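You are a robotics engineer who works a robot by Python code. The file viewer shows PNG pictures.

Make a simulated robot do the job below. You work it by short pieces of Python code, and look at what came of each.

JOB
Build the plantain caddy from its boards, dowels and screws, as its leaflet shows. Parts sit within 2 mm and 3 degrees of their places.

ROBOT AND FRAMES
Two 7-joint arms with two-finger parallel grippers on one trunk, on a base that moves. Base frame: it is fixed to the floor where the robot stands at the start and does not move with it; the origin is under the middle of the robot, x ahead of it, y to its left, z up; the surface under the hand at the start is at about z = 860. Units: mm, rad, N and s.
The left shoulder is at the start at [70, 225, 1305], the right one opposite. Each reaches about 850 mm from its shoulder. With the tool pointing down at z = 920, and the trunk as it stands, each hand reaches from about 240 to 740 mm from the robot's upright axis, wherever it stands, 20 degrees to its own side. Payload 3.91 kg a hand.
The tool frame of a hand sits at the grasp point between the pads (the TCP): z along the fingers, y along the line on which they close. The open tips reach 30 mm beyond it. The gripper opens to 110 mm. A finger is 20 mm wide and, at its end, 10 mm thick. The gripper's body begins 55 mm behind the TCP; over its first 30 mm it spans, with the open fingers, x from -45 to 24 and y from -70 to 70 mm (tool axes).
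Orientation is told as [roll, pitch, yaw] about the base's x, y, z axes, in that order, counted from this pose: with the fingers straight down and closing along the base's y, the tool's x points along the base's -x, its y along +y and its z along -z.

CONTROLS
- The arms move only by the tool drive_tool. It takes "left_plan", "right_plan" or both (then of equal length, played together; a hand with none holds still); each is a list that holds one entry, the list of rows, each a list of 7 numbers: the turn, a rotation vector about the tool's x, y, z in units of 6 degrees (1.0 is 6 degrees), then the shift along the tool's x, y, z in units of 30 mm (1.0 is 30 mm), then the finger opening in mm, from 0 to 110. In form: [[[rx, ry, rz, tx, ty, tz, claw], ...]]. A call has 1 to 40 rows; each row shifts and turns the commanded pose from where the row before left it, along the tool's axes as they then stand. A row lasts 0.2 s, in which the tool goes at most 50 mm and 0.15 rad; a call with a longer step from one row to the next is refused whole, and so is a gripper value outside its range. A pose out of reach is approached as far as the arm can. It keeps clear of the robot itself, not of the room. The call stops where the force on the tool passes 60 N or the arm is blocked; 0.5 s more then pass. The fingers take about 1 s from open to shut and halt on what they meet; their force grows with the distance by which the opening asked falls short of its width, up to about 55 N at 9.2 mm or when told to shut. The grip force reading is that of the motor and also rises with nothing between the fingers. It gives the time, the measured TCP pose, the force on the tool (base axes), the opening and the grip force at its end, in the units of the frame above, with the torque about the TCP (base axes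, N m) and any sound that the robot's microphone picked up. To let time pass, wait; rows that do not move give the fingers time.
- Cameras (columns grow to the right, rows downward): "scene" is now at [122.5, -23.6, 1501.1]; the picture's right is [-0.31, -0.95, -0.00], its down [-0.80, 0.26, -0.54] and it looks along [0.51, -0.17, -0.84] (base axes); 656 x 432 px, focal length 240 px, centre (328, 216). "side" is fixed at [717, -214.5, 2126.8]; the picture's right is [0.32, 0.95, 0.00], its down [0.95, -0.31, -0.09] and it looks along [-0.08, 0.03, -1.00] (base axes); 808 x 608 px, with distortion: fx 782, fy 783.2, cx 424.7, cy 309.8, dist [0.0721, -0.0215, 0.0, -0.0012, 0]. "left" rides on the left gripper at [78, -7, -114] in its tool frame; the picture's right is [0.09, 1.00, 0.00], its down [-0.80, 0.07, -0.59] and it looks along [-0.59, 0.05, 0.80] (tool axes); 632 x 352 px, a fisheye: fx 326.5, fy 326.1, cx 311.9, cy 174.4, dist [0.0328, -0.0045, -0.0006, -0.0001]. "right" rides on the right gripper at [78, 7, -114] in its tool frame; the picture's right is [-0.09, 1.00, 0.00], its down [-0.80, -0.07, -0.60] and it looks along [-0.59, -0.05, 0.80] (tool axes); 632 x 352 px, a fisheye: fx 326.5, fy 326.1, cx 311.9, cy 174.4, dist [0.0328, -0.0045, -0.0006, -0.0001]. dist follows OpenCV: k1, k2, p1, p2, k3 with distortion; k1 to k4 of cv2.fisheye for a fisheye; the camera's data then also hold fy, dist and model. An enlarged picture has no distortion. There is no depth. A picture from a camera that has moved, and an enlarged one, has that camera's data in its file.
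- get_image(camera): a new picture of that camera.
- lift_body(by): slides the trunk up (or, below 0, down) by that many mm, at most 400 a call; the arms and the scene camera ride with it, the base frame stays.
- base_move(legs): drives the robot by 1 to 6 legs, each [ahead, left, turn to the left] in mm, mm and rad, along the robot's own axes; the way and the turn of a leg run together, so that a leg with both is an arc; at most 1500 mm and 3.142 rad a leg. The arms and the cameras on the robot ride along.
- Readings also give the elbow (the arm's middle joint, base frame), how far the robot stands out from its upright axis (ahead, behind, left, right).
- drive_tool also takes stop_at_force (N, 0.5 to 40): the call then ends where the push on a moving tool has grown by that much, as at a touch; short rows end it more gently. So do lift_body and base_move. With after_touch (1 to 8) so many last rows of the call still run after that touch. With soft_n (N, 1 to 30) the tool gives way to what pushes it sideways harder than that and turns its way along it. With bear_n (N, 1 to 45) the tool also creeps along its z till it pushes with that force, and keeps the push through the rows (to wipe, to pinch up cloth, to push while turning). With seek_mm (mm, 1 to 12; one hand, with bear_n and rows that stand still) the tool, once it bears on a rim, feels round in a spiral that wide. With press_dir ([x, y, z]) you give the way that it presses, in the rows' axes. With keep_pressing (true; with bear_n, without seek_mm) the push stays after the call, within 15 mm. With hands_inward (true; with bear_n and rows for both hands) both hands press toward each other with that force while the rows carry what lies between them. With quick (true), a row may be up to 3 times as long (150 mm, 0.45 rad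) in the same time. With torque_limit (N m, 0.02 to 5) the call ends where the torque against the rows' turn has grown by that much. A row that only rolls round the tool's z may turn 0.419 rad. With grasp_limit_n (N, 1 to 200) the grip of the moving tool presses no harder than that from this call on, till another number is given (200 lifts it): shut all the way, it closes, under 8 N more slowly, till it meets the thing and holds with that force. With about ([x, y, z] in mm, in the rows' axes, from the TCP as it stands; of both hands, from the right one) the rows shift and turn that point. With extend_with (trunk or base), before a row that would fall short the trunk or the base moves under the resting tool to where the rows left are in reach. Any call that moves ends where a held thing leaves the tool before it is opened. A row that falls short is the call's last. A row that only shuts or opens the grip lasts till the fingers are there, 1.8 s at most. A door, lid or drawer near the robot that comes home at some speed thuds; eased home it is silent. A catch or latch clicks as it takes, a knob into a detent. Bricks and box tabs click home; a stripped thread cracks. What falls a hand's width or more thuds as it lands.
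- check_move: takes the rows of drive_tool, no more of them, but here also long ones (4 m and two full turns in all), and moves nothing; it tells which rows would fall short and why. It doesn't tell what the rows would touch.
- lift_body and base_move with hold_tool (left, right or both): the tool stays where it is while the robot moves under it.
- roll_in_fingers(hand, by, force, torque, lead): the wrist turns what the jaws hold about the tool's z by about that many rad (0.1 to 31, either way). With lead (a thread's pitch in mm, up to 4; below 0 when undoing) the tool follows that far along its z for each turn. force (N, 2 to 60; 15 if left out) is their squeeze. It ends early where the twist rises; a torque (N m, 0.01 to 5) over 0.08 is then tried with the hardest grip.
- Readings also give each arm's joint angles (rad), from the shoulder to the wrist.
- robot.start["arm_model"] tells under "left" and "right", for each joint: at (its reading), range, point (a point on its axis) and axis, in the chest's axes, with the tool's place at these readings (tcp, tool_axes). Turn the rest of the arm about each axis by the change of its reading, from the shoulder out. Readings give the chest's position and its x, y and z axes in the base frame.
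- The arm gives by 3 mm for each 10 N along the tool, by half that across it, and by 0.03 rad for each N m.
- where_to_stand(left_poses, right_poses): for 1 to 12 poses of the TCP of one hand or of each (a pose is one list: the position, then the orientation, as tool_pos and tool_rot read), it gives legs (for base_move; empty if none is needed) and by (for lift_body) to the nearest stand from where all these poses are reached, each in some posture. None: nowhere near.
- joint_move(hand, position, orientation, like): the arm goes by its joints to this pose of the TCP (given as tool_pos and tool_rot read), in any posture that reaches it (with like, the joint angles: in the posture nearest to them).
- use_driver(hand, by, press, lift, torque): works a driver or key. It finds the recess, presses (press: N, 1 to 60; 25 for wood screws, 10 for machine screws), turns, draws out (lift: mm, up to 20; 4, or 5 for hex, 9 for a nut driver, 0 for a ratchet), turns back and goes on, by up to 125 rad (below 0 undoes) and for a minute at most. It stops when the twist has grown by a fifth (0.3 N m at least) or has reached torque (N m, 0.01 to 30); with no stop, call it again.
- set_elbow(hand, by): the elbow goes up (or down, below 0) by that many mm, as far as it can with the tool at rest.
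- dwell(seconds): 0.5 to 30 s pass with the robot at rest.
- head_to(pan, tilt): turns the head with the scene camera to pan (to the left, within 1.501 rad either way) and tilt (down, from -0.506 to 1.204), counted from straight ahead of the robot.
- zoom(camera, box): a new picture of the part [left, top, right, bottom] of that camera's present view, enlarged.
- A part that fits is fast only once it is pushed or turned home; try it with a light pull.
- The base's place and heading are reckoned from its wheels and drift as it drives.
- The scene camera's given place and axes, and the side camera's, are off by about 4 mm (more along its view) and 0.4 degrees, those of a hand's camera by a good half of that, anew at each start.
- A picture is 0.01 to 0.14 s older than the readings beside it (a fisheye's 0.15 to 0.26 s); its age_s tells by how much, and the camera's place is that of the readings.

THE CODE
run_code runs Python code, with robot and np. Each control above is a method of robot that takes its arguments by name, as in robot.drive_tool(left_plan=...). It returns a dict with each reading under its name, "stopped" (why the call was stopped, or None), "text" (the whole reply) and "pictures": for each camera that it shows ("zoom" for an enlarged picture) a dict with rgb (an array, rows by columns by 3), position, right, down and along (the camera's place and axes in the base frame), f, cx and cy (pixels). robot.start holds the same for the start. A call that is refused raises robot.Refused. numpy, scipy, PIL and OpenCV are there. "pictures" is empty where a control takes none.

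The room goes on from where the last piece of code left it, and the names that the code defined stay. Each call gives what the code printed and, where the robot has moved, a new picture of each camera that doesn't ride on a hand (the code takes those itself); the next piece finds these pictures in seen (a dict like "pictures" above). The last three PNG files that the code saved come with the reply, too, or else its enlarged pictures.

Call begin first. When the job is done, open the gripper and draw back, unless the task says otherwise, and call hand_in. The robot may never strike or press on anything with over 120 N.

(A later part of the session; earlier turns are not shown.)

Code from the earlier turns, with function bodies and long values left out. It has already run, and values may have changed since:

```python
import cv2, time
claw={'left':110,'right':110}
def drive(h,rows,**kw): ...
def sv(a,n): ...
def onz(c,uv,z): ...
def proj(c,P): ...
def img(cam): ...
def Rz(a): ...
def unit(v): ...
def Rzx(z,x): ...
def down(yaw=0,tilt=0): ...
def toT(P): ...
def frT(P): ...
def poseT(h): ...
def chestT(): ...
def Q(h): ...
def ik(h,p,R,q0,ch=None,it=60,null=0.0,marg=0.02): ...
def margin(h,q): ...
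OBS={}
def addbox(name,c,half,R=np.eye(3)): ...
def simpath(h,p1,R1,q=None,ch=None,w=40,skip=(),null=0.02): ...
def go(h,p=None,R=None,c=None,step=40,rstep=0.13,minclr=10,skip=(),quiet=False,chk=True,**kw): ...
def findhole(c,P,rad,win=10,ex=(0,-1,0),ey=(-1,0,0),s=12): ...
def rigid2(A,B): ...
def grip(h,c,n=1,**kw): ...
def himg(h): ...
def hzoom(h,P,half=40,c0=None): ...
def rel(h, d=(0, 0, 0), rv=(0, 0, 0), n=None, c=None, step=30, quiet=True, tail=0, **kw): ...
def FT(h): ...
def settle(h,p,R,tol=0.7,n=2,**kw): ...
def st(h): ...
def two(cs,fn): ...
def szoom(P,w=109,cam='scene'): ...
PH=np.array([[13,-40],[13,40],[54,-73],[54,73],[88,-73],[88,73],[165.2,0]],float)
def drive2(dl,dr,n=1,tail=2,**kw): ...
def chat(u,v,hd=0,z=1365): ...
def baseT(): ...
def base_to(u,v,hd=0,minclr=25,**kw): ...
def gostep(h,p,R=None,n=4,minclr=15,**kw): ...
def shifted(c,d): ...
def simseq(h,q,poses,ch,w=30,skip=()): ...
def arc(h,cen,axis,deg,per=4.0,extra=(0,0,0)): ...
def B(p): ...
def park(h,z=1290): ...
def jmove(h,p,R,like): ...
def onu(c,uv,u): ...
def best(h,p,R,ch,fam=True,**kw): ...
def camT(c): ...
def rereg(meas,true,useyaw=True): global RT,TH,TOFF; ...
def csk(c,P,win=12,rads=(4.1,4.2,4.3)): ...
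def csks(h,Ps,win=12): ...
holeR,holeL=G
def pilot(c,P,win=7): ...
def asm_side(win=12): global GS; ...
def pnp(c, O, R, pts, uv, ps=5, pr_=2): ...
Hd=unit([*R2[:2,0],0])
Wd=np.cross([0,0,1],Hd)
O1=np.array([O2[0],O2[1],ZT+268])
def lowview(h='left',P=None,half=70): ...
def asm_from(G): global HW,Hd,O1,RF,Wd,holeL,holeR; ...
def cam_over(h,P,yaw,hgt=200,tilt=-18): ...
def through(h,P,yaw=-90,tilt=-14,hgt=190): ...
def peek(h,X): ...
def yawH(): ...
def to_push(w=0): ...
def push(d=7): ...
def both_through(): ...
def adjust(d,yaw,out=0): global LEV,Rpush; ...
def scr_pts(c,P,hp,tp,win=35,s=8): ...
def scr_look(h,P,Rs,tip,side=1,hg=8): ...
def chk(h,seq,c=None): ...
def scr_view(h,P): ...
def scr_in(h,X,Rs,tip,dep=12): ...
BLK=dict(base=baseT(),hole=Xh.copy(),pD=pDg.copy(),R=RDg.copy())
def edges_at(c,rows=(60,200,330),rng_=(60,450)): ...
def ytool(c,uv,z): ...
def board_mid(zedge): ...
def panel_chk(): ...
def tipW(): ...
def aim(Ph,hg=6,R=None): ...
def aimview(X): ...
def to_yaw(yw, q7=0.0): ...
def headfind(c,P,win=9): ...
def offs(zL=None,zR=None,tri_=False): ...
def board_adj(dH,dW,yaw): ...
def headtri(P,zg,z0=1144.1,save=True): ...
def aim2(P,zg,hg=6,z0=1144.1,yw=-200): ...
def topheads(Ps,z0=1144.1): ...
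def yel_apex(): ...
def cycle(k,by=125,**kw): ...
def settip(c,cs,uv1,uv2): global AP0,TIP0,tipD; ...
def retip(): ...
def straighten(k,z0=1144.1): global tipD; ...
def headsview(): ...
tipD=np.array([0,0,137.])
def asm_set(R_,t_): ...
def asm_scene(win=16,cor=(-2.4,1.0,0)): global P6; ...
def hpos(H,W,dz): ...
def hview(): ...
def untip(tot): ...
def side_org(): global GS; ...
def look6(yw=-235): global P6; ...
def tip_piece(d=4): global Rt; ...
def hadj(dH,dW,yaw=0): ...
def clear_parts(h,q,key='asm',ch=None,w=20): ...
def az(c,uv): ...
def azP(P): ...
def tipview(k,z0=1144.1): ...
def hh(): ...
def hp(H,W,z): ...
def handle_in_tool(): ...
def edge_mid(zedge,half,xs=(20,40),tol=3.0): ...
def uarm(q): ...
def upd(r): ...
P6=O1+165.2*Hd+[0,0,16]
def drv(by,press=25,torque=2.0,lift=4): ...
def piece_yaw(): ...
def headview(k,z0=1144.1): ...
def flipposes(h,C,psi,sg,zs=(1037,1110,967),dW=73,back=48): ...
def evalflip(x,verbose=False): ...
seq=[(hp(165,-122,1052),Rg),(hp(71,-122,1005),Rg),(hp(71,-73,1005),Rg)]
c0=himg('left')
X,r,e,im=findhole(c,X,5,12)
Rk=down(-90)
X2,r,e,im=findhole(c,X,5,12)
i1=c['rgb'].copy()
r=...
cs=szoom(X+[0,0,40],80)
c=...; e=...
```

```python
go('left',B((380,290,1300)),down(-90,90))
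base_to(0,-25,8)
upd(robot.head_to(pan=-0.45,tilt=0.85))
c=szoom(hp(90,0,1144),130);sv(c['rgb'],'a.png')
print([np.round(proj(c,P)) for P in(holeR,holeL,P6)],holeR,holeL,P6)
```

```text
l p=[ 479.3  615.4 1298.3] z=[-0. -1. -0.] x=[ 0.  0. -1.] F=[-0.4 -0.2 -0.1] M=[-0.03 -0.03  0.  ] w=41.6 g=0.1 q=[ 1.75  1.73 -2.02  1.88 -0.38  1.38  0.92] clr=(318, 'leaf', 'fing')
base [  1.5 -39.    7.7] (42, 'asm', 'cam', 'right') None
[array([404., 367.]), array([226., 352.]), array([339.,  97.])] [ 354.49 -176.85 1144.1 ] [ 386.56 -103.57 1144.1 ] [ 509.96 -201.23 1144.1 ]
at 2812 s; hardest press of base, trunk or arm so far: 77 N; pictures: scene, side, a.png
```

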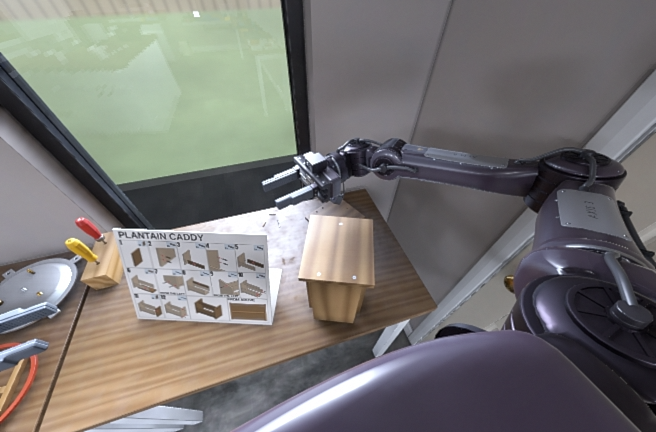

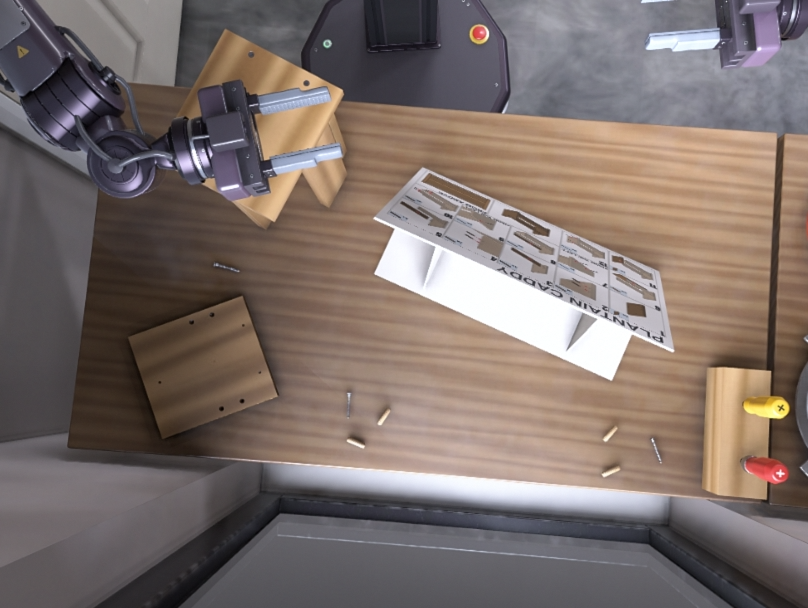

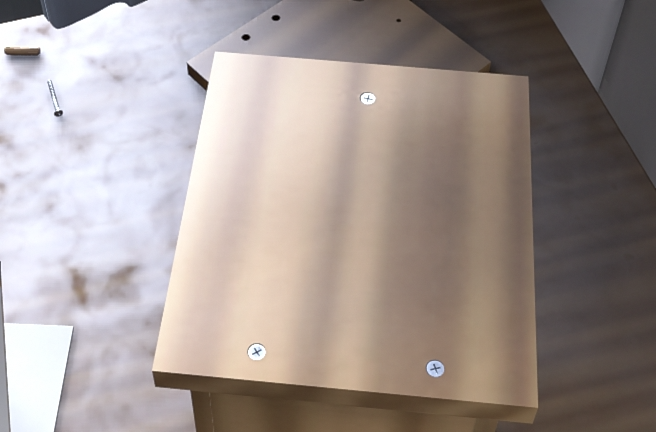

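```python
G=onz(c,[(435,368),(257,352),(368,98)],1144.1);print(G)
c0=camT(img('scene'));im=c0['rgb'].copy()
pts=[(403,47,860),(544,442,860),(543,-4,1127),(687,390,1127),(300,-475,860),(900,-475,860)]
tiles=[]
for P in pts[:5]:
    cz=szoom(P,40);i=cz['rgb'].copy();cv2.drawMarker(i,tuple(np.int32(proj(cz,P))),(255,0,0),markerSize=30);tiles.append((cz,i));print(P,proj(cz,P))
sv(np.vstack([np.hstack([tiles[0][1],tiles[1][1]]),np.hstack([tiles[2][1],tiles[3][1]]),np.hstack([tiles[4][1],im])]),'a.png')
```

```text
[[ 349.77 -189.59 1144.1 ]
 [ 382.24 -116.67 1144.1 ]
 [ 504.71 -215.6  1144.1 ]]
(403, 47, 860) [327.9  216.13]
(544, 442, 860) [328.68 216.34]
(543, -4, 1127) [328.79 215.93]
(687, 390, 1127) [327.89 215.94]
(300, -475, 860) [327.52 215.65]
at 2812 s; hardest press of base, trunk or arm so far: 77 N; pictures: a.png
```

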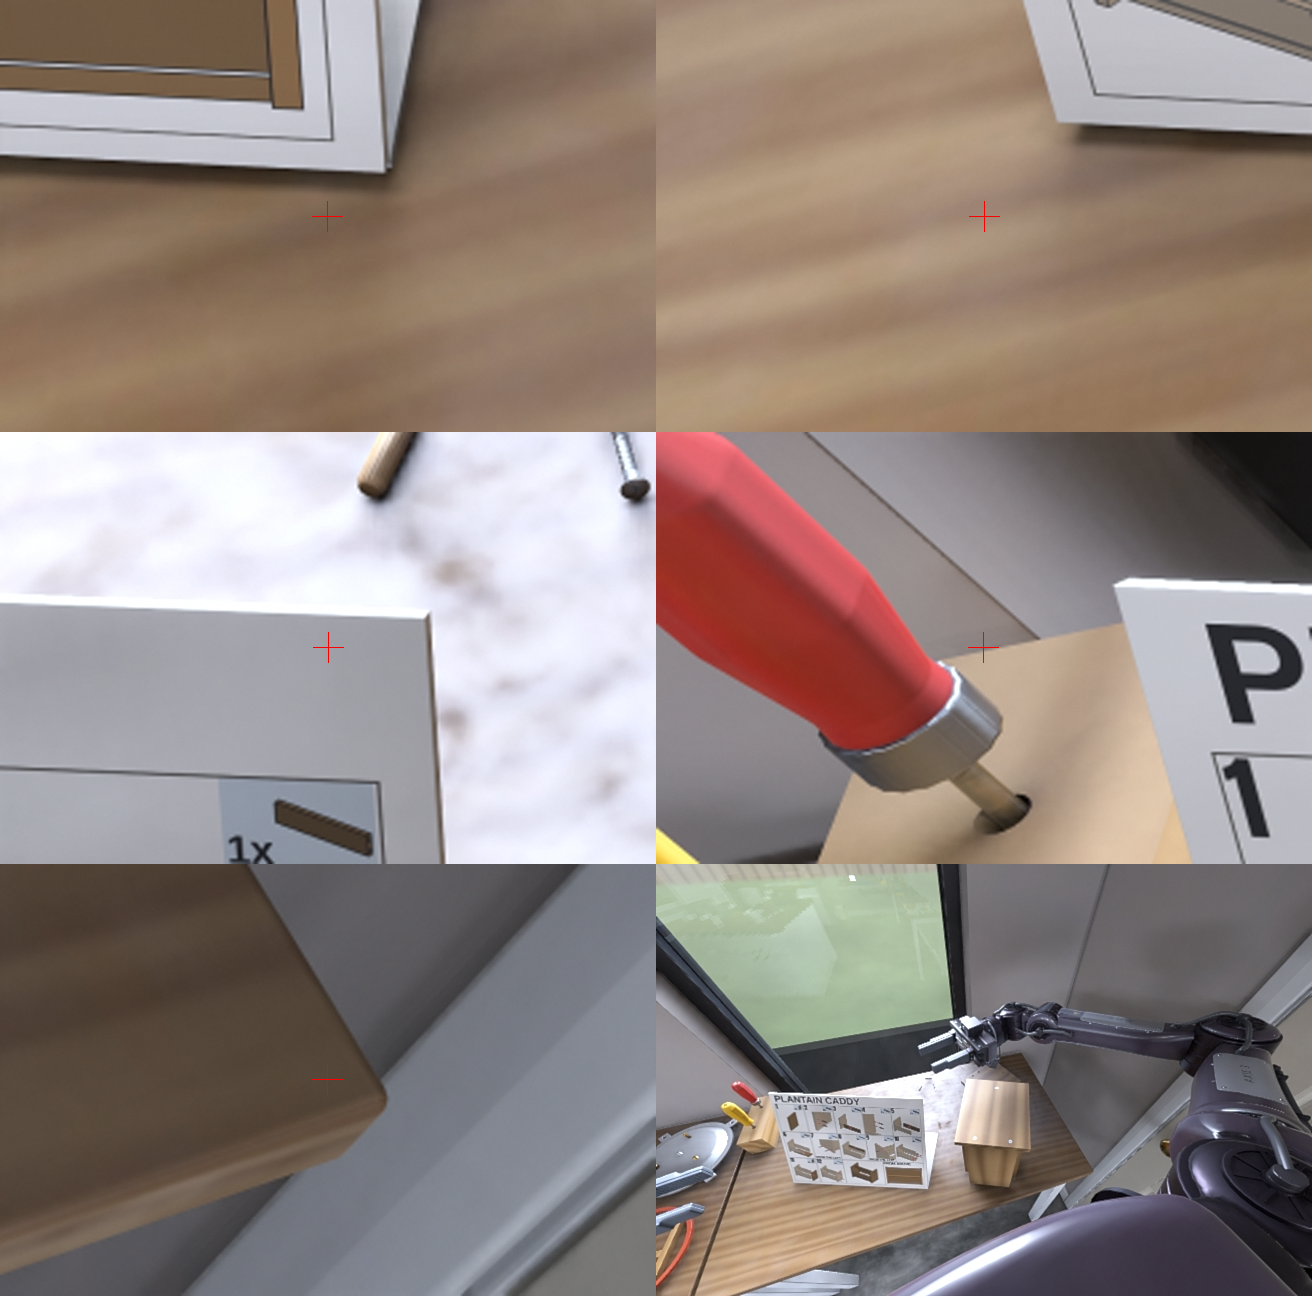

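```python
uvs=[(386,172),(1057-656,123),(429,617-432),(1116-656,586-432),(387,1096-864)]
M=np.array([onz(t[0],uv,P[2]) for t,uv,P in zip(tiles,uvs,pts)]);print(M,M-np.array(pts[:5]))
LEAFPTS=np.array(pts[:5],float)
Gb=np.array([frT(g) for g in G]);blkb=frT(BLK['hole2'])
rereg(M,LEAFPTS)
G=np.array([toT(g) for g in Gb]);print(G,baseT())
R_,t_=rigid2(PH[[0,1,6]],G+[-1.5,0.7,0]);asm_set(R_,t_);print(O1,Hd,np.rad2deg(np.arctan2(Hd[1],Hd[0])))
OBS['block']=(np.array([784,572,895.]),)+OBS['block'][1:];addbox('red',[833,572,993],[16,16,65]);addbox('yellow',[734,572,993],[16,16,65])
upd(robot.lift_body(by=-65));print(chestT()[0]);print(st('left'));print(st('right'))
sv(img('scene')['rgb'],'a.png')
```

```text
[[ 407.51   35.05  860.  ]
 [ 559.    431.86  860.  ]
 [ 544.15  -20.68 1127.  ]
 [ 694.93  372.3  1127.  ]
 [ 293.34 -484.5   860.  ]] [[  4.51 -11.95   0.  ]
 [ 15.   -10.14   0.  ]
 [  1.15 -16.68   0.  ]
 [  7.93 -17.7    0.  ]
 [ -6.66  -9.5    0.  ]]
rereg shift [-4.38 13.2   0.  ] yaw 1.18
[[ 350.71 -179.44 1144.1 ]
 [ 381.67 -105.86 1144.1 ]
 [ 506.15 -202.24 1144.1 ]] (np.float64(-0.613445131817957), np.float64(-36.10340265572779), np.float64(8.843213328740973))
[ 352.69 -136.89 1128.1 ] [ 0.92 -0.39  0.  ] -23.021378193629765
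[   2.13  -32.39 1372.3 ]
l p=[ 330.9  312.2 1234.7] z=[ 0.15 -0.99 -0.  ] x=[ 0.  0. -1.] F=[-0.2  0.   1.4] M=[ 0.02 -0.1   0.01] w=41.6 g=0.0 q=[ 1.74  1.72 -2.02  1.88 -0.37  1.38  0.92] clr=(271, 'table', 'cam')
r p=[ 488.   -69.2 1250.9] z=[-0.29  0.96 -0.  ] x=[-0. -0. -1.] F=[0.4 0.2 0.9] M=[0.03 0.03 0.01] w=50.6 g=0.0 q=[ 1.3   1.14 -1.55  1.75 -0.11  1.09  1.23] clr=(4, 'asm', 'cam')
at 2813 s; hardest press of base, trunk or arm so far: 77 N; pictures: scene, side, a.png
```

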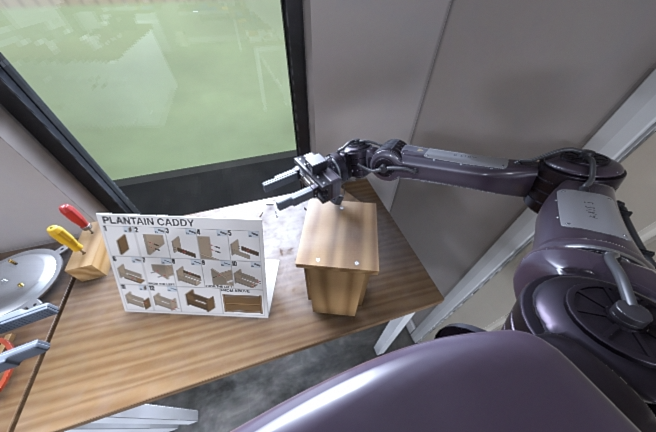

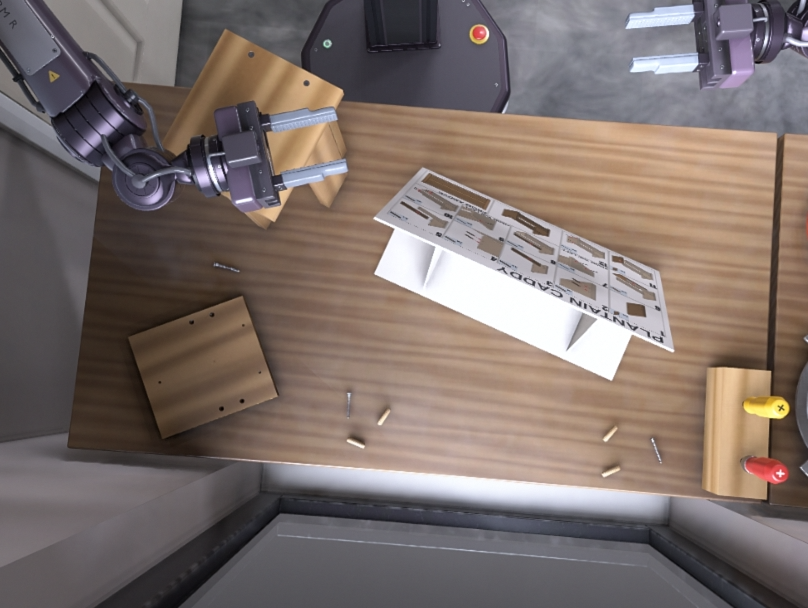

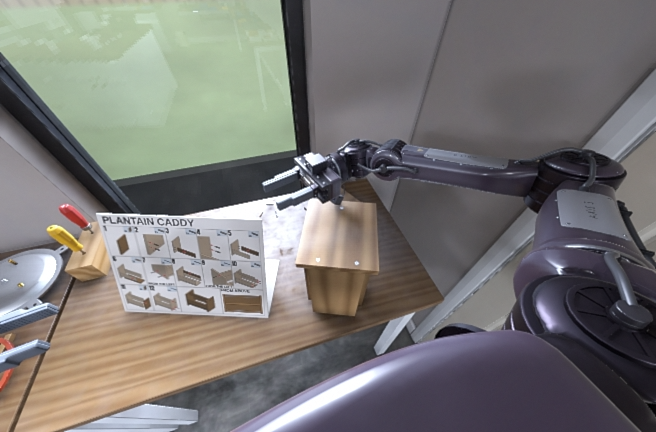

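```python
rel('right',(0,0,45))
Rg=Rzx(Wd,[0,0,-1])
print(simseq('right',Q('right'),[(np.array([470,-300,1290.]),Rz(25)@Rg),(hp(71,-135,1200),Rz(10)@Rg),(hp(71,-130,1005),Rg)],chestT(),80))
go('right',[470,-300,1290.],Rz(25)@Rg)
go('right',hp(71,-135,1200),Rz(10)@Rg,c=84)
gostep('right',hp(71,-130,1005),Rg,n=3,minclr=8)
c=himg('right');im=c['rgb'].copy()
for H in(39,103):
    for z in(900,950,1000,1050): cv2.circle(im,tuple(np.int32(proj(c,hp(H,-81,z)))),2,(255,0,0),-1)
sv(cv2.resize(im,None,fx=2,fy=2),'a.png')
```

```text
(array([ 0.57,  1.36, -1.97,  1.57,  1.16,  0.88,  1.29]), np.float64(0.0), (12, 'asm', 'fing'), np.float64(0.3))
r p=[ 468.5 -297.5 1292.9] z=[-0.04  1.    0.  ] x=[-0.  0. -1.] F=[ 0.   0.4 -0.2] M=[ 0.   -0.01  0.  ] w=50.6 g=0.1 q=[ 1.14  1.7  -1.43  1.77  0.29  1.39  1.57] clr=(37, 'wall', 'upper')
r p=[ 366.6 -288.7 1198.5] z=[0.23 0.97 0.  ] x=[ 0.  0. -1.] F=[ 0.2 -0.   0.4] M=[-0.01  0.02  0.01] w=84.6 g=0.1 q=[ 0.92  1.99 -1.74  2.12  0.5   1.13  1.23] clr=(45, 'wall', 'upper')
r p=[ 365.5 -285.  1003.6] z=[ 0.39  0.92 -0.01] x=[-0.01 -0.01 -1.  ] F=[-0.2  0.9  0.2] M=[-0.04 -0.01  0.03] w=84.6 g=0.0 q=[ 0.71  1.38 -2.12  1.61  1.18  0.86  1.28] clr=(16, 'asm', 'fing')
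at 2821 s; hardest press of base, trunk or arm so far: 77 N; pictures: scene, side, a.png
```

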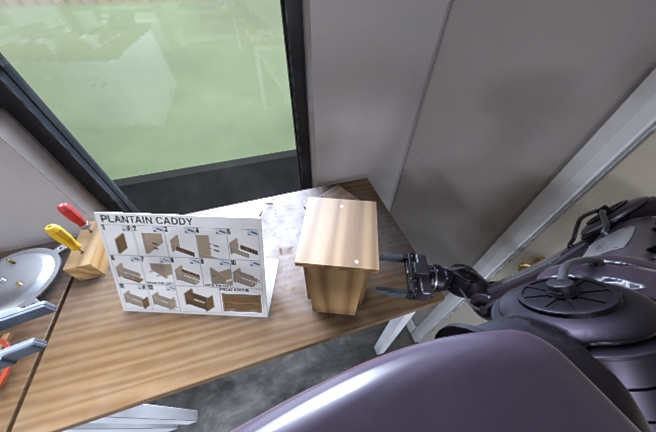

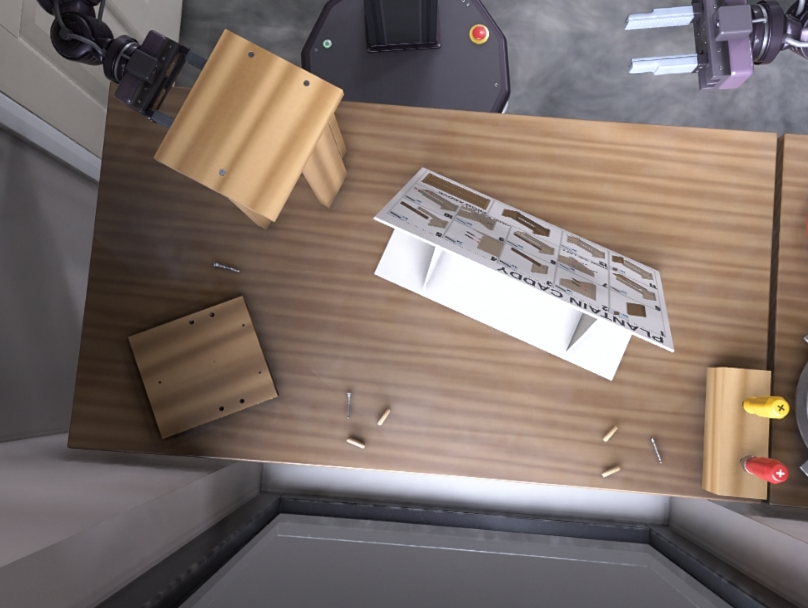

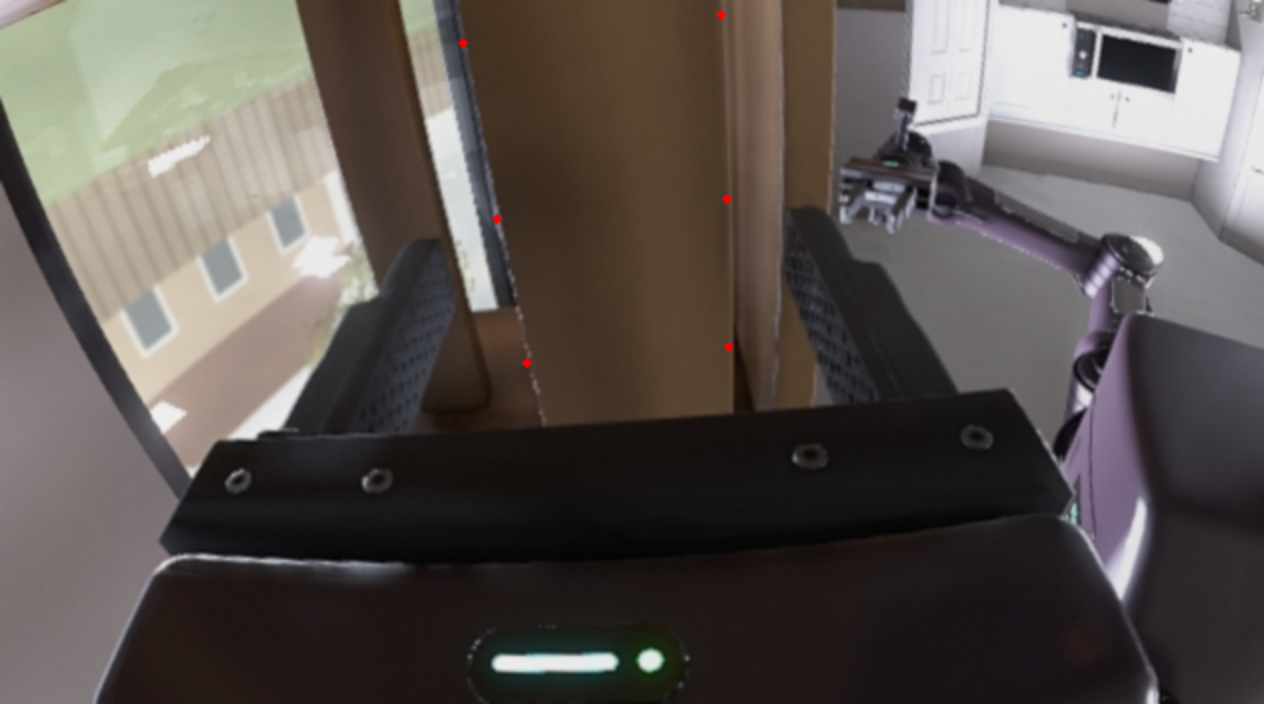

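```python
C0=hp(71,0,1005);C1=np.array([400,-200,1005.]);ps0=np.rad2deg(np.arctan2(Hd[1],Hd[0]))
seq=[(hp(71,-80,1005),Rg)]
for s in(.33,.66,1):
    Rr=Rz((18-ps0)*s);seq.append((C0+(C1-C0)*s-80*Rr@Wd,Rr@Rg))
print(chk('right',seq),simseq('right',Q('right'),seq,chestT(),70,('asm',)))
grip('right',73)
settle('right',hp(71,-130,1005),Rg)
go('right',hp(71,-100,1005),Rg,skip=('asm',),step=15);settle('right',hp(71,-100,1005),Rg)
r=rel('right',20*Wd,n=5,stop_at_force=3);print(st('right'))
sv(cv2.resize(img('right')['rgb'],None,fx=2,fy=2),'a.png')
```

```text
(8, 'every row is in reach') (array([ 0.75,  1.09, -1.7 ,  1.11,  0.72,  1.68,  1.36]), np.float64(0.0), (39, 'table', 'cam'), np.float64(0.33))
r p=[ 378.2 -256.4 1004.5] z=[ 0.39  0.92 -0.  ] x=[-0. -0. -1.] F=[-0.5  0.6  0.9] M=[ 0.05 -0.04  0.02] w=73.4 g=0.0 q=[ 0.74  1.35 -2.11  1.66  1.08  0.82  1.2 ] clr=(-15, 'asm', 'fing')
r p=[ 386.8 -238.1 1005.3] z=[0.39 0.92 0.  ] x=[-0.  0. -1.] F=[ 0.1 -0.3 -0.6] M=[-0.01 -0.01 -0.01] w=73.4 g=0.0 q=[ 0.76  1.34 -2.1   1.69  1.02  0.78  1.16] clr=(-35, 'asm', 'fing')
at 2827 s; hardest press of base, trunk or arm so far: 77 N; pictures: scene, side, a.png
```

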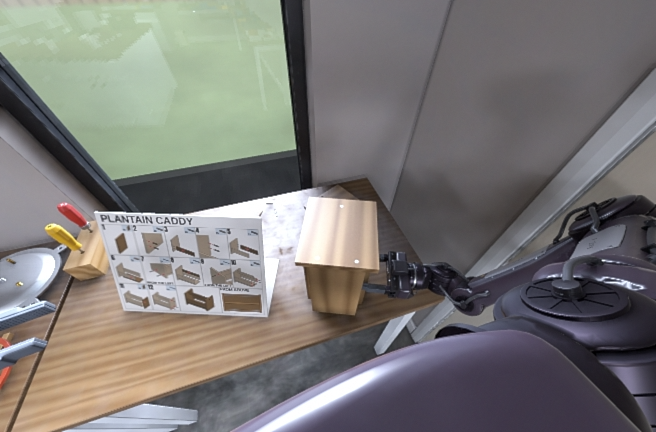

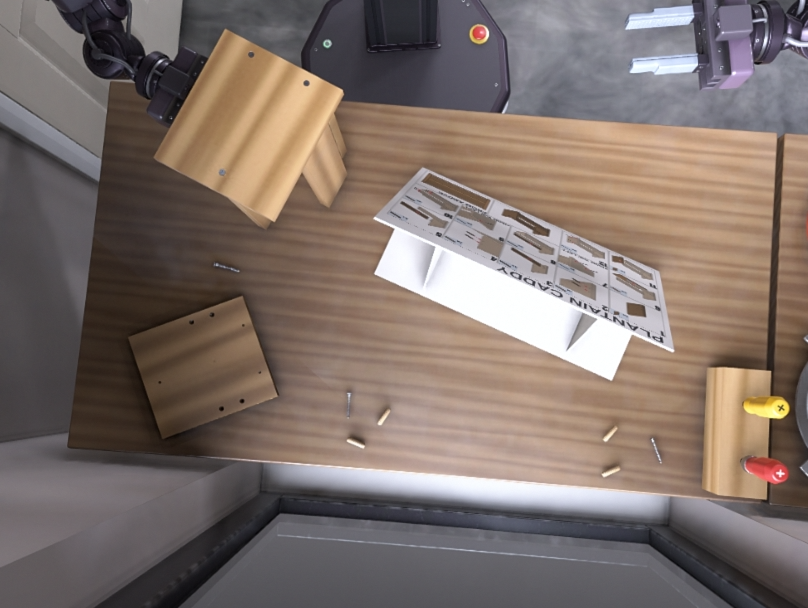

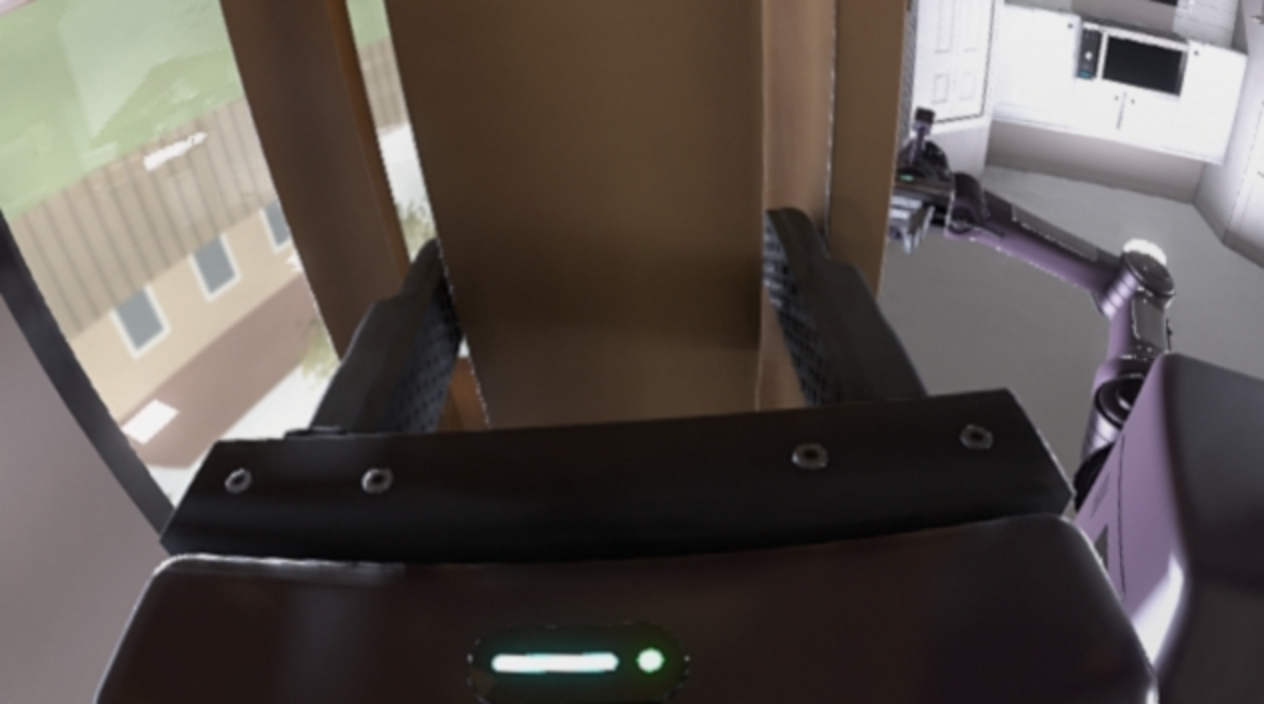

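```python
grip('right',0);grip('right',0,n=2);print(st('right'))
cen=C0.copy();d=(C1-C0)/3
for i in range(3):
    r=drive('right',arc('right',cen,[0,0,1],(18-ps0)/3,per=1.2,extra=d)+[[0,0,0,0,0,0,0.]]*3);cen=cen+d;print(st('right'))
    if r['stopped'] or np.linalg.norm(FT('right'))>15: break
sv(szoom(cen+[0,0,50],200)['rgb'],'a.png')
```

```text
r p=[ 386.2 -238.6 1003.2] z=[0.39 0.92 0.  ] x=[-0.  0. -1.] F=[-0.7 -1.4  0.1] M=[-0.22  0.15 -0.23] w=63.5 g=55.5 q=[ 0.76  1.33 -2.1   1.69  1.03  0.78  1.17] clr=(-35, 'asm', 'fing')
r p=[ 399.4 -256.3 1003.8] z=[0.16 0.99 0.  ] x=[-0.  0. -1.] F=[-1.5  0.8  2.6] M=[-0.06  0.13 -0.08] w=63.5 g=55.1 q=[ 0.8   1.29 -2.04  1.5   0.99  1.06  1.31] clr=(-29, 'asm', 'fing')
r p=[ 412.7 -267.4 1004. ] z=[-0.06  1.    0.  ] x=[-0.  0. -1.] F=[-2.6  0.5  3.4] M=[-0.02 -0.01 -0.2 ] w=63.5 g=54.6 q=[ 0.74  1.19 -1.86  1.29  1.    1.35  1.46] clr=(-27, 'asm', 'fing')
r p=[ 425.3 -276.2 1003.4] z=[-0.3   0.95 -0.  ] x=[-0. -0. -1.] F=[-1.   1.6  0.2] M=[ 0.03 -0.03 -0.1 ] w=63.5 g=54.6 q=[ 0.67  1.07 -1.63  1.08  0.92  1.7   1.54] clr=(-27, 'asm', 'fing')
at 2838 s; hardest press of base, trunk or arm so far: 77 N; pictures: scene, side, a.png
```

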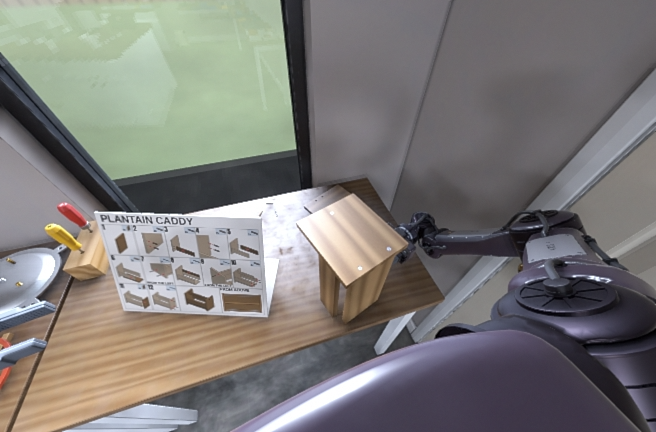

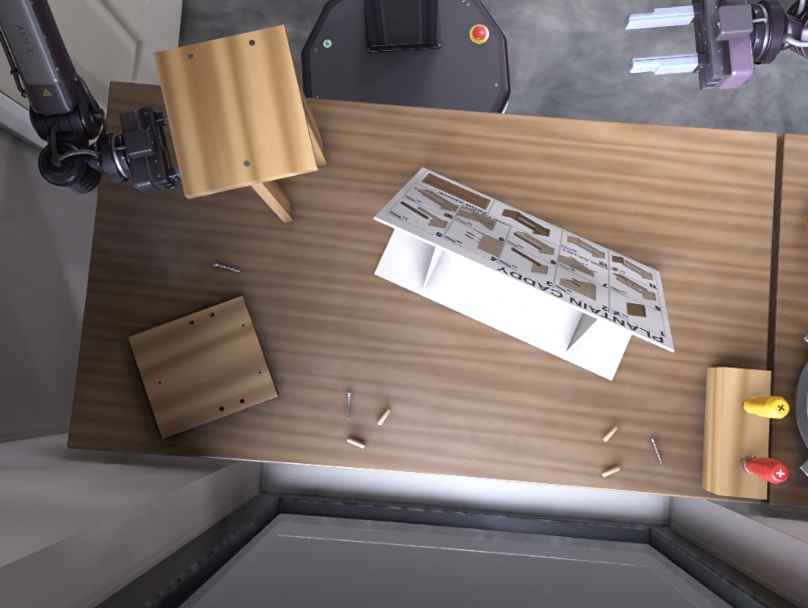

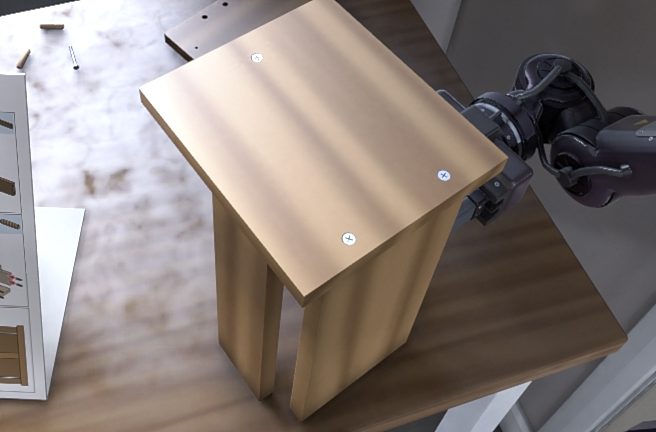

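```python
grip('right',73);grip('right',73,n=1)
rel('right',(0,0,33),step=12,tail=2);print(st('right'))
c=szoom([410,-195,1144],150)
pr,Rr=poseT('right');Wd0=unit([*Rr[:2,2],0]);Hd0=np.cross(Wd0,[0,0,1]);O0=pr+80*Wd0-71*Hd0
Ps=[np.r_[(O0+H*Hd0+W*Wd0)[:2],1144.1] for H,W in PH[[0,1,6]][:,:2]]
res=[csk(szoom(P,60),P,14) for P in Ps];G=np.array([r[0] for r in res]);print(G,np.array(Ps),[r[2] for r in res])
sv(np.hstack([r[3] for r in res]),'z1.png')
R_,t_=rigid2(PH[[0,1,6]],G+[-1.5,0.7,0]);asm_set(R_,t_);psi=np.rad2deg(np.arctan2(Hd[1],Hd[0]));Cc=hp(71,0,1036);print(psi,Cc,hp(71,-80,1036))
for h in('left','right'):
    seq=flipposes(h,Cc,psi,-1,zs=(1036,1066,968),dW=80,back=50)
    if h=='left': seq=[(seq[0][0]+[-30,20,120],seq[0][1])]+seq
    else: seq=seq[1:]
    q=Q(h)
    for p,R in seq:
        q,e,c=simpath(h,p,R,q,chestT(),73,('asm',),null=0.05);print(h,np.round(p),q,e,c)
    print(chk(h,seq[:-1]))
```

```text
r p=[ 424.5 -274.9 1035.1] z=[-0.31  0.95  0.01] x=[ 0.    0.01 -1.  ] F=[0.  0.4 0.2] M=[-0.03 -0.   -0.01] w=72.5 g=0.1 q=[ 0.75  1.15 -1.69  1.2   0.97  1.66  1.62] clr=(-27, 'asm', 'fing')
[[ 358.95 -256.18 1144.1 ]
 [ 334.74 -180.09 1144.1 ]
 [ 492.13 -172.39 1144.1 ]] [[ 357.04 -254.51 1144.1 ]
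 [ 332.58 -178.34 1144.1 ]
 [ 489.72 -169.89 1144.1 ]] [3.9849703311920166, 4.119080543518066, 3.6115877628326416]
17.507236717602524 [ 400.71 -200.   1036.  ] [ 424.77 -276.29 1036.  ]
left [ 332.  -56. 1156.] [ 1.04  0.92 -1.85  2.23  0.27  0.15  0.89] 0.0 (153, 'leaf', 'body')
left [ 362.  -76. 1036.] [ 0.8   0.69 -1.8   1.82  0.32  0.34  0.79] 0.0 (67, 'leaf', 'body')
left [ 377. -124. 1036.] [ 0.78  0.54 -1.75  1.73  0.28  0.28  0.79] 0.0 (64, 'leaf', 'body')
left [ 377. -124. 1066.] [ 0.81  0.57 -1.72  1.81  0.25  0.22  0.81] 0.0 (78, 'leaf', 'body')
left [ 377. -124. 1066.] [ 0.88  0.56 -1.81  1.81  0.32  0.21 -0.2 ] 0.0 (45, 'leaf', 'cam')
left [ 377. -124. 1066.] [ 0.92  0.55 -1.86  1.81  0.36  0.2  -1.22] 0.0 (45, 'leaf', 'cam')
left [ 377. -124. 1066.] [ 0.96  0.54 -1.91  1.81  0.41  0.2  -2.24] 0.0 (75, 'leaf', 'body')
left [ 377. -124.  968.] [ 0.77  0.42 -1.91  1.48  0.47  0.39 -2.28] 0.0 (49, 'leaf', 'body')
left [362. -76. 968.] [ 0.78  0.56 -1.93  1.57  0.48  0.45 -2.3 ] 0.0 (36, 'leaf', 'body')
Traceback (most recent call last):
  File "code240", line 16, in <module>
    print(chk(h,seq[:-1]))
          ~~~^^^^^^^^^^^^
  File "code112", line 5, in chk
    t=robot.check_move(**{h+'_plan':[rows]})['text'];return len(rows),t[:260]
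      ~~~~~~~~~~~~~~~~^^^^^^^^^^^^^^^^^^^^^^
Refused: the rows must be a list of 1 to 40 entries
at 2840 s; hardest press of base, trunk or arm so far: 77 N; pictures: scene, side, z1.png
```

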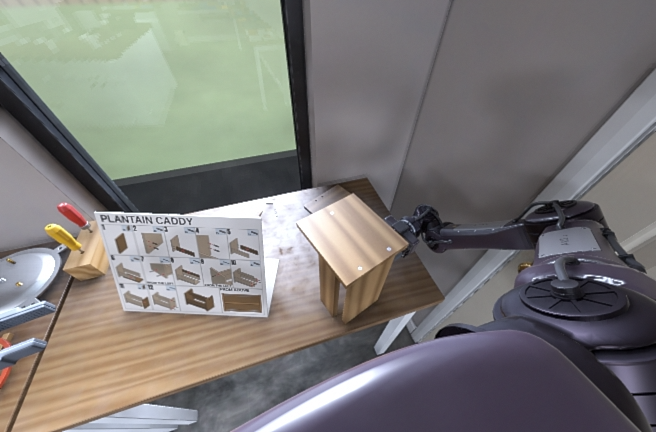

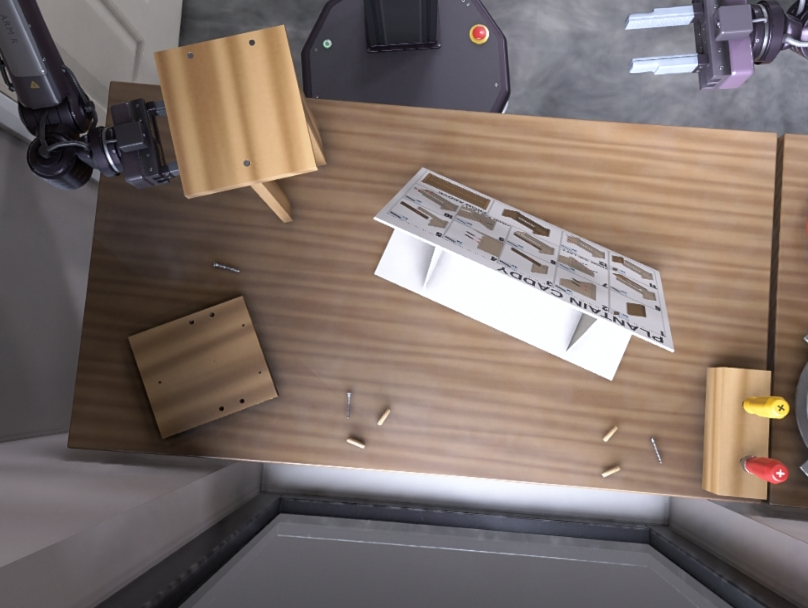

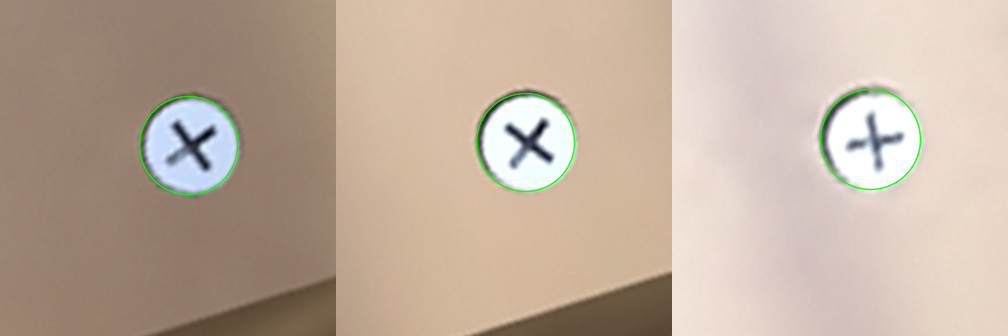

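```python
sL=flipposes('left',Cc,psi,-1,zs=(1036,1066,968),dW=80,back=50);sR=flipposes('right',Cc,psi,-1,zs=(1036,1066,968),dW=80,back=50)
go('left',sL[0][0]+[-40,25,130],sL[0][1],c=73)
gostep('left',*sL[0],n=2,minclr=8);settle('left',*sL[0])
print(chk('left',sL[1:]));print(chk('right',sR[1:]))
q=Q('right')
for p,R in sR[1:]:
    q,e,c=simpath('right',p,R,q,chestT(),73,('asm',),null=0.05);print(np.round(p),q,e,c)
c=himg('left');im=c['rgb'].copy()
for H in(39,103):
    for z in(950,1000,1050,1100): cv2.circle(im,tuple(np.int32(proj(c,hp(H,81,z)))),2,(255,0,0),-1)
sv(cv2.resize(im,None,fx=2,fy=2),'a.png')
```

```text
l p=[ 321.8  -52.8 1164. ] z=[ 0.3  -0.95 -0.  ] x=[-0.  0. -1.] F=[0.1 0.4 0. ] M=[-0.02  0.01 -0.01] w=72.7 g=0.1 q=[ 1.25  0.92 -2.08  2.3   0.4   0.12  0.93] clr=(54, 'asm', 'fing')
l p=[ 361.4  -76.  1035.2] z=[ 0.29 -0.96 -0.01] x=[-0.01  0.   -1.  ] F=[ 0.2 -1.   0.1] M=[-0.02  0.01  0.01] w=72.7 g=0.1 q=[ 0.99  0.63 -2.07  1.81  0.54  0.3   0.9 ] clr=(14, 'asm', 'fing')
(35, 'every row is in reach')
(34, 'every row is in reach')
[ 425. -276. 1036.] [ 0.76  1.13 -1.7   1.18  0.96  1.65  1.6 ] 0.0 (70, 'table', 'cam')
[ 425. -276. 1066.] [ 0.88  1.2  -1.8   1.28  1.    1.62  1.66] 0.0 (77, 'knob', 'fore')
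[ 425. -276. 1066.] [ 0.78  1.16 -1.69  1.23  1.15  1.65  0.77] 0.0 (78, 'wall', 'upper')
[ 425. -276. 1066.] [ 0.76  1.16 -1.66  1.22  1.18  1.66 -0.23] 0.0 (78, 'knob', 'fore')
[ 425. -276. 1066.] [ 0.75  1.15 -1.65  1.22  1.19  1.67 -1.27] 0.0 (78, 'knob', 'fore')
[ 425. -276.  968.] [ 0.58  0.93 -1.53  0.89  0.86  1.77 -1.67] 0.0 (53, 'table', 'blk')
[ 440. -324.  968.] [ 0.58  0.91 -1.43  0.72  0.62  1.93 -1.85] 0.0 (53, 'table', 'blk')
at 2847 s; hardest press of base, trunk or arm so far: 77 N; pictures: scene, side, a.png
```

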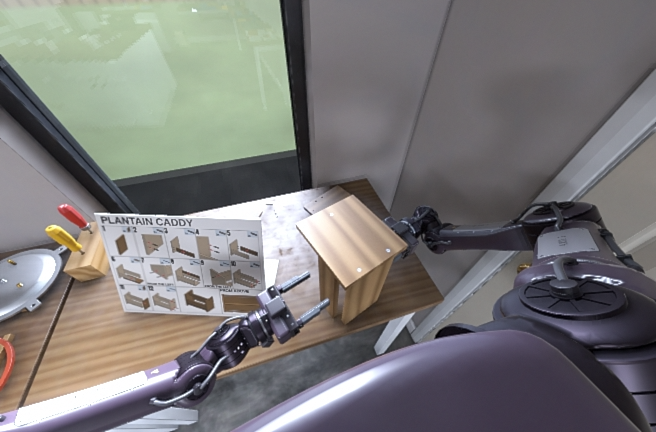

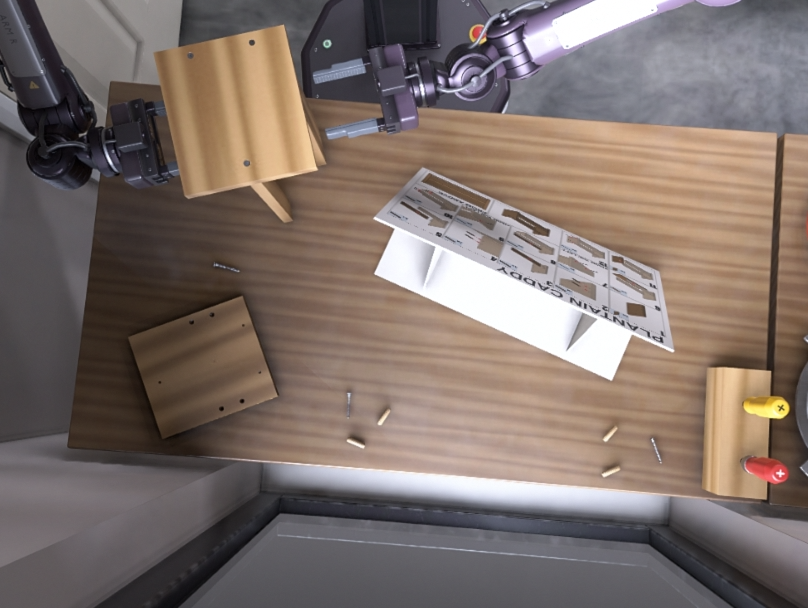

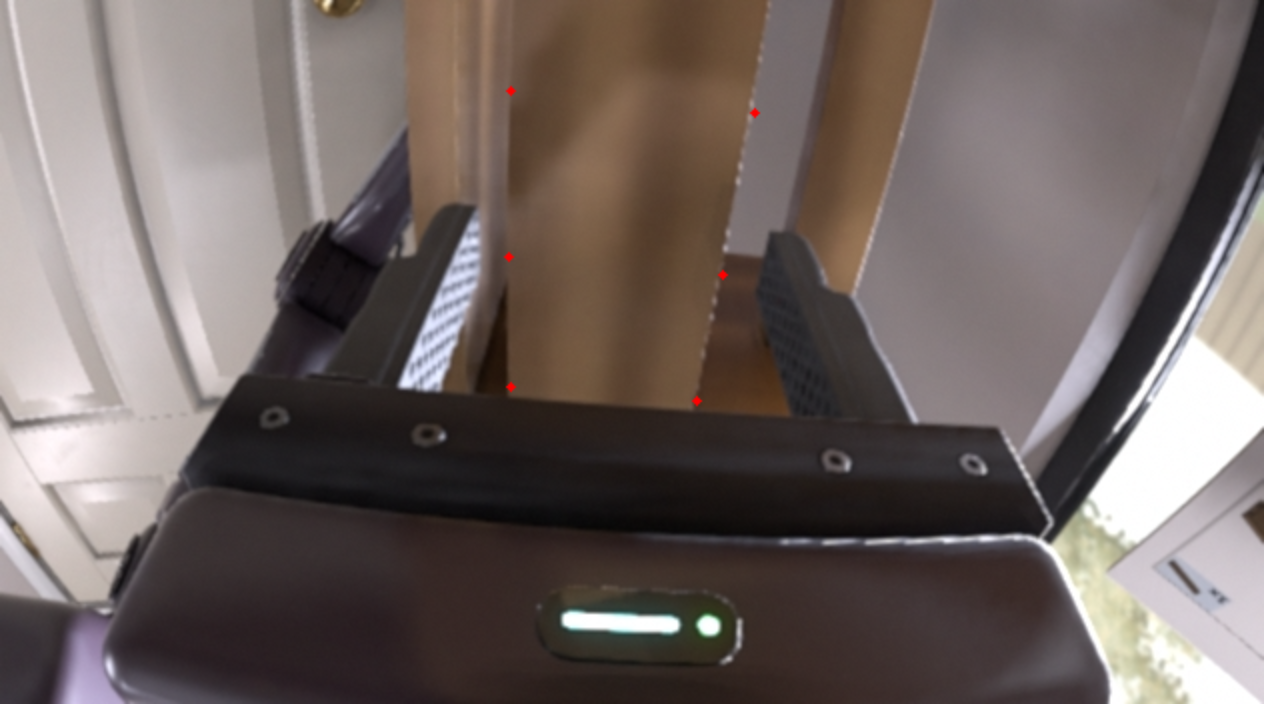

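```python
go('left',hp(71,100,1036),sL[0][1],skip=('asm',),step=15,quiet=True);settle('left',hp(71,100,1036),sL[0][1])
r=rel('left',-20*Wd,n=5,stop_at_force=3);print(st('left'))
assert not r['stopped']
settle('left',*sL[1]);settle('right',*sR[1])
claw['left']=0;claw['right']=0
drive2((0,0,0),(0,0,0),n=1,tail=7);print(st('left'));print(st('right'))
drive2((0,0,30),(0,0,30),n=8,tail=4);print(st('left'));print(st('right'))
sv(szoom(Cc,220)['rgb'],'a.png')
```

```text
l p=[ 375.8 -123.3 1034.8] z=[ 0.3  -0.95 -0.  ] x=[ 0.  0. -1.] F=[-1.   0.1  0.3] M=[ 0.02  0.04 -0.01] w=72.7 g=0.0 q=[ 0.97  0.49 -2.02  1.73  0.52  0.23  0.92] clr=(-35, 'asm', 'fing')
l p=[ 377.1 -124.7 1035. ] z=[ 0.29 -0.96  0.  ] x=[-0. -0. -1.] F=[ 0.4 -1.2  0. ] M=[0.45 0.12 0.24] w=63.8 g=55.1 q=[ 0.97  0.49 -2.02  1.72  0.52  0.24  0.93] clr=(-35, 'asm', 'fing')
r p=[ 425.8 -275.3 1036.3] z=[-0.31  0.95  0.  ] x=[-0.  0. -1.] F=[-0.6 -0.1  1. ] M=[-0.39 -0.18 -0.22] w=63.8 g=55.2 q=[ 0.77  1.14 -1.72  1.19  0.99  1.65  1.62] clr=(-37, 'asm', 'fing')
l p=[ 377.4 -121.8 1064.4] z=[ 0.3  -0.95 -0.  ] x=[-0.01  0.   -1.  ] F=[ 0.6 -1.2 -6.4] M=[0.07 0.01 0.  ] w=63.8 g=54.9 q=[ 1.03  0.53 -2.02  1.81  0.5   0.18  0.94] clr=(-34, 'asm', 'fing')
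r p=[ 425.7 -275.9 1065.1] z=[-0.31  0.95  0.  ] x=[-0.  0. -1.] F=[-0.6  1.3 -6.1] M=[ 0.   -0.03 -0.04] w=63.8 g=54.8 q=[ 0.87  1.2  -1.8   1.28  1.05  1.62  1.7 ] clr=(-38, 'asm', 'fing')
at 2859 s; hardest press of base, trunk or arm so far: 77 N; pictures: scene, side, a.png
```

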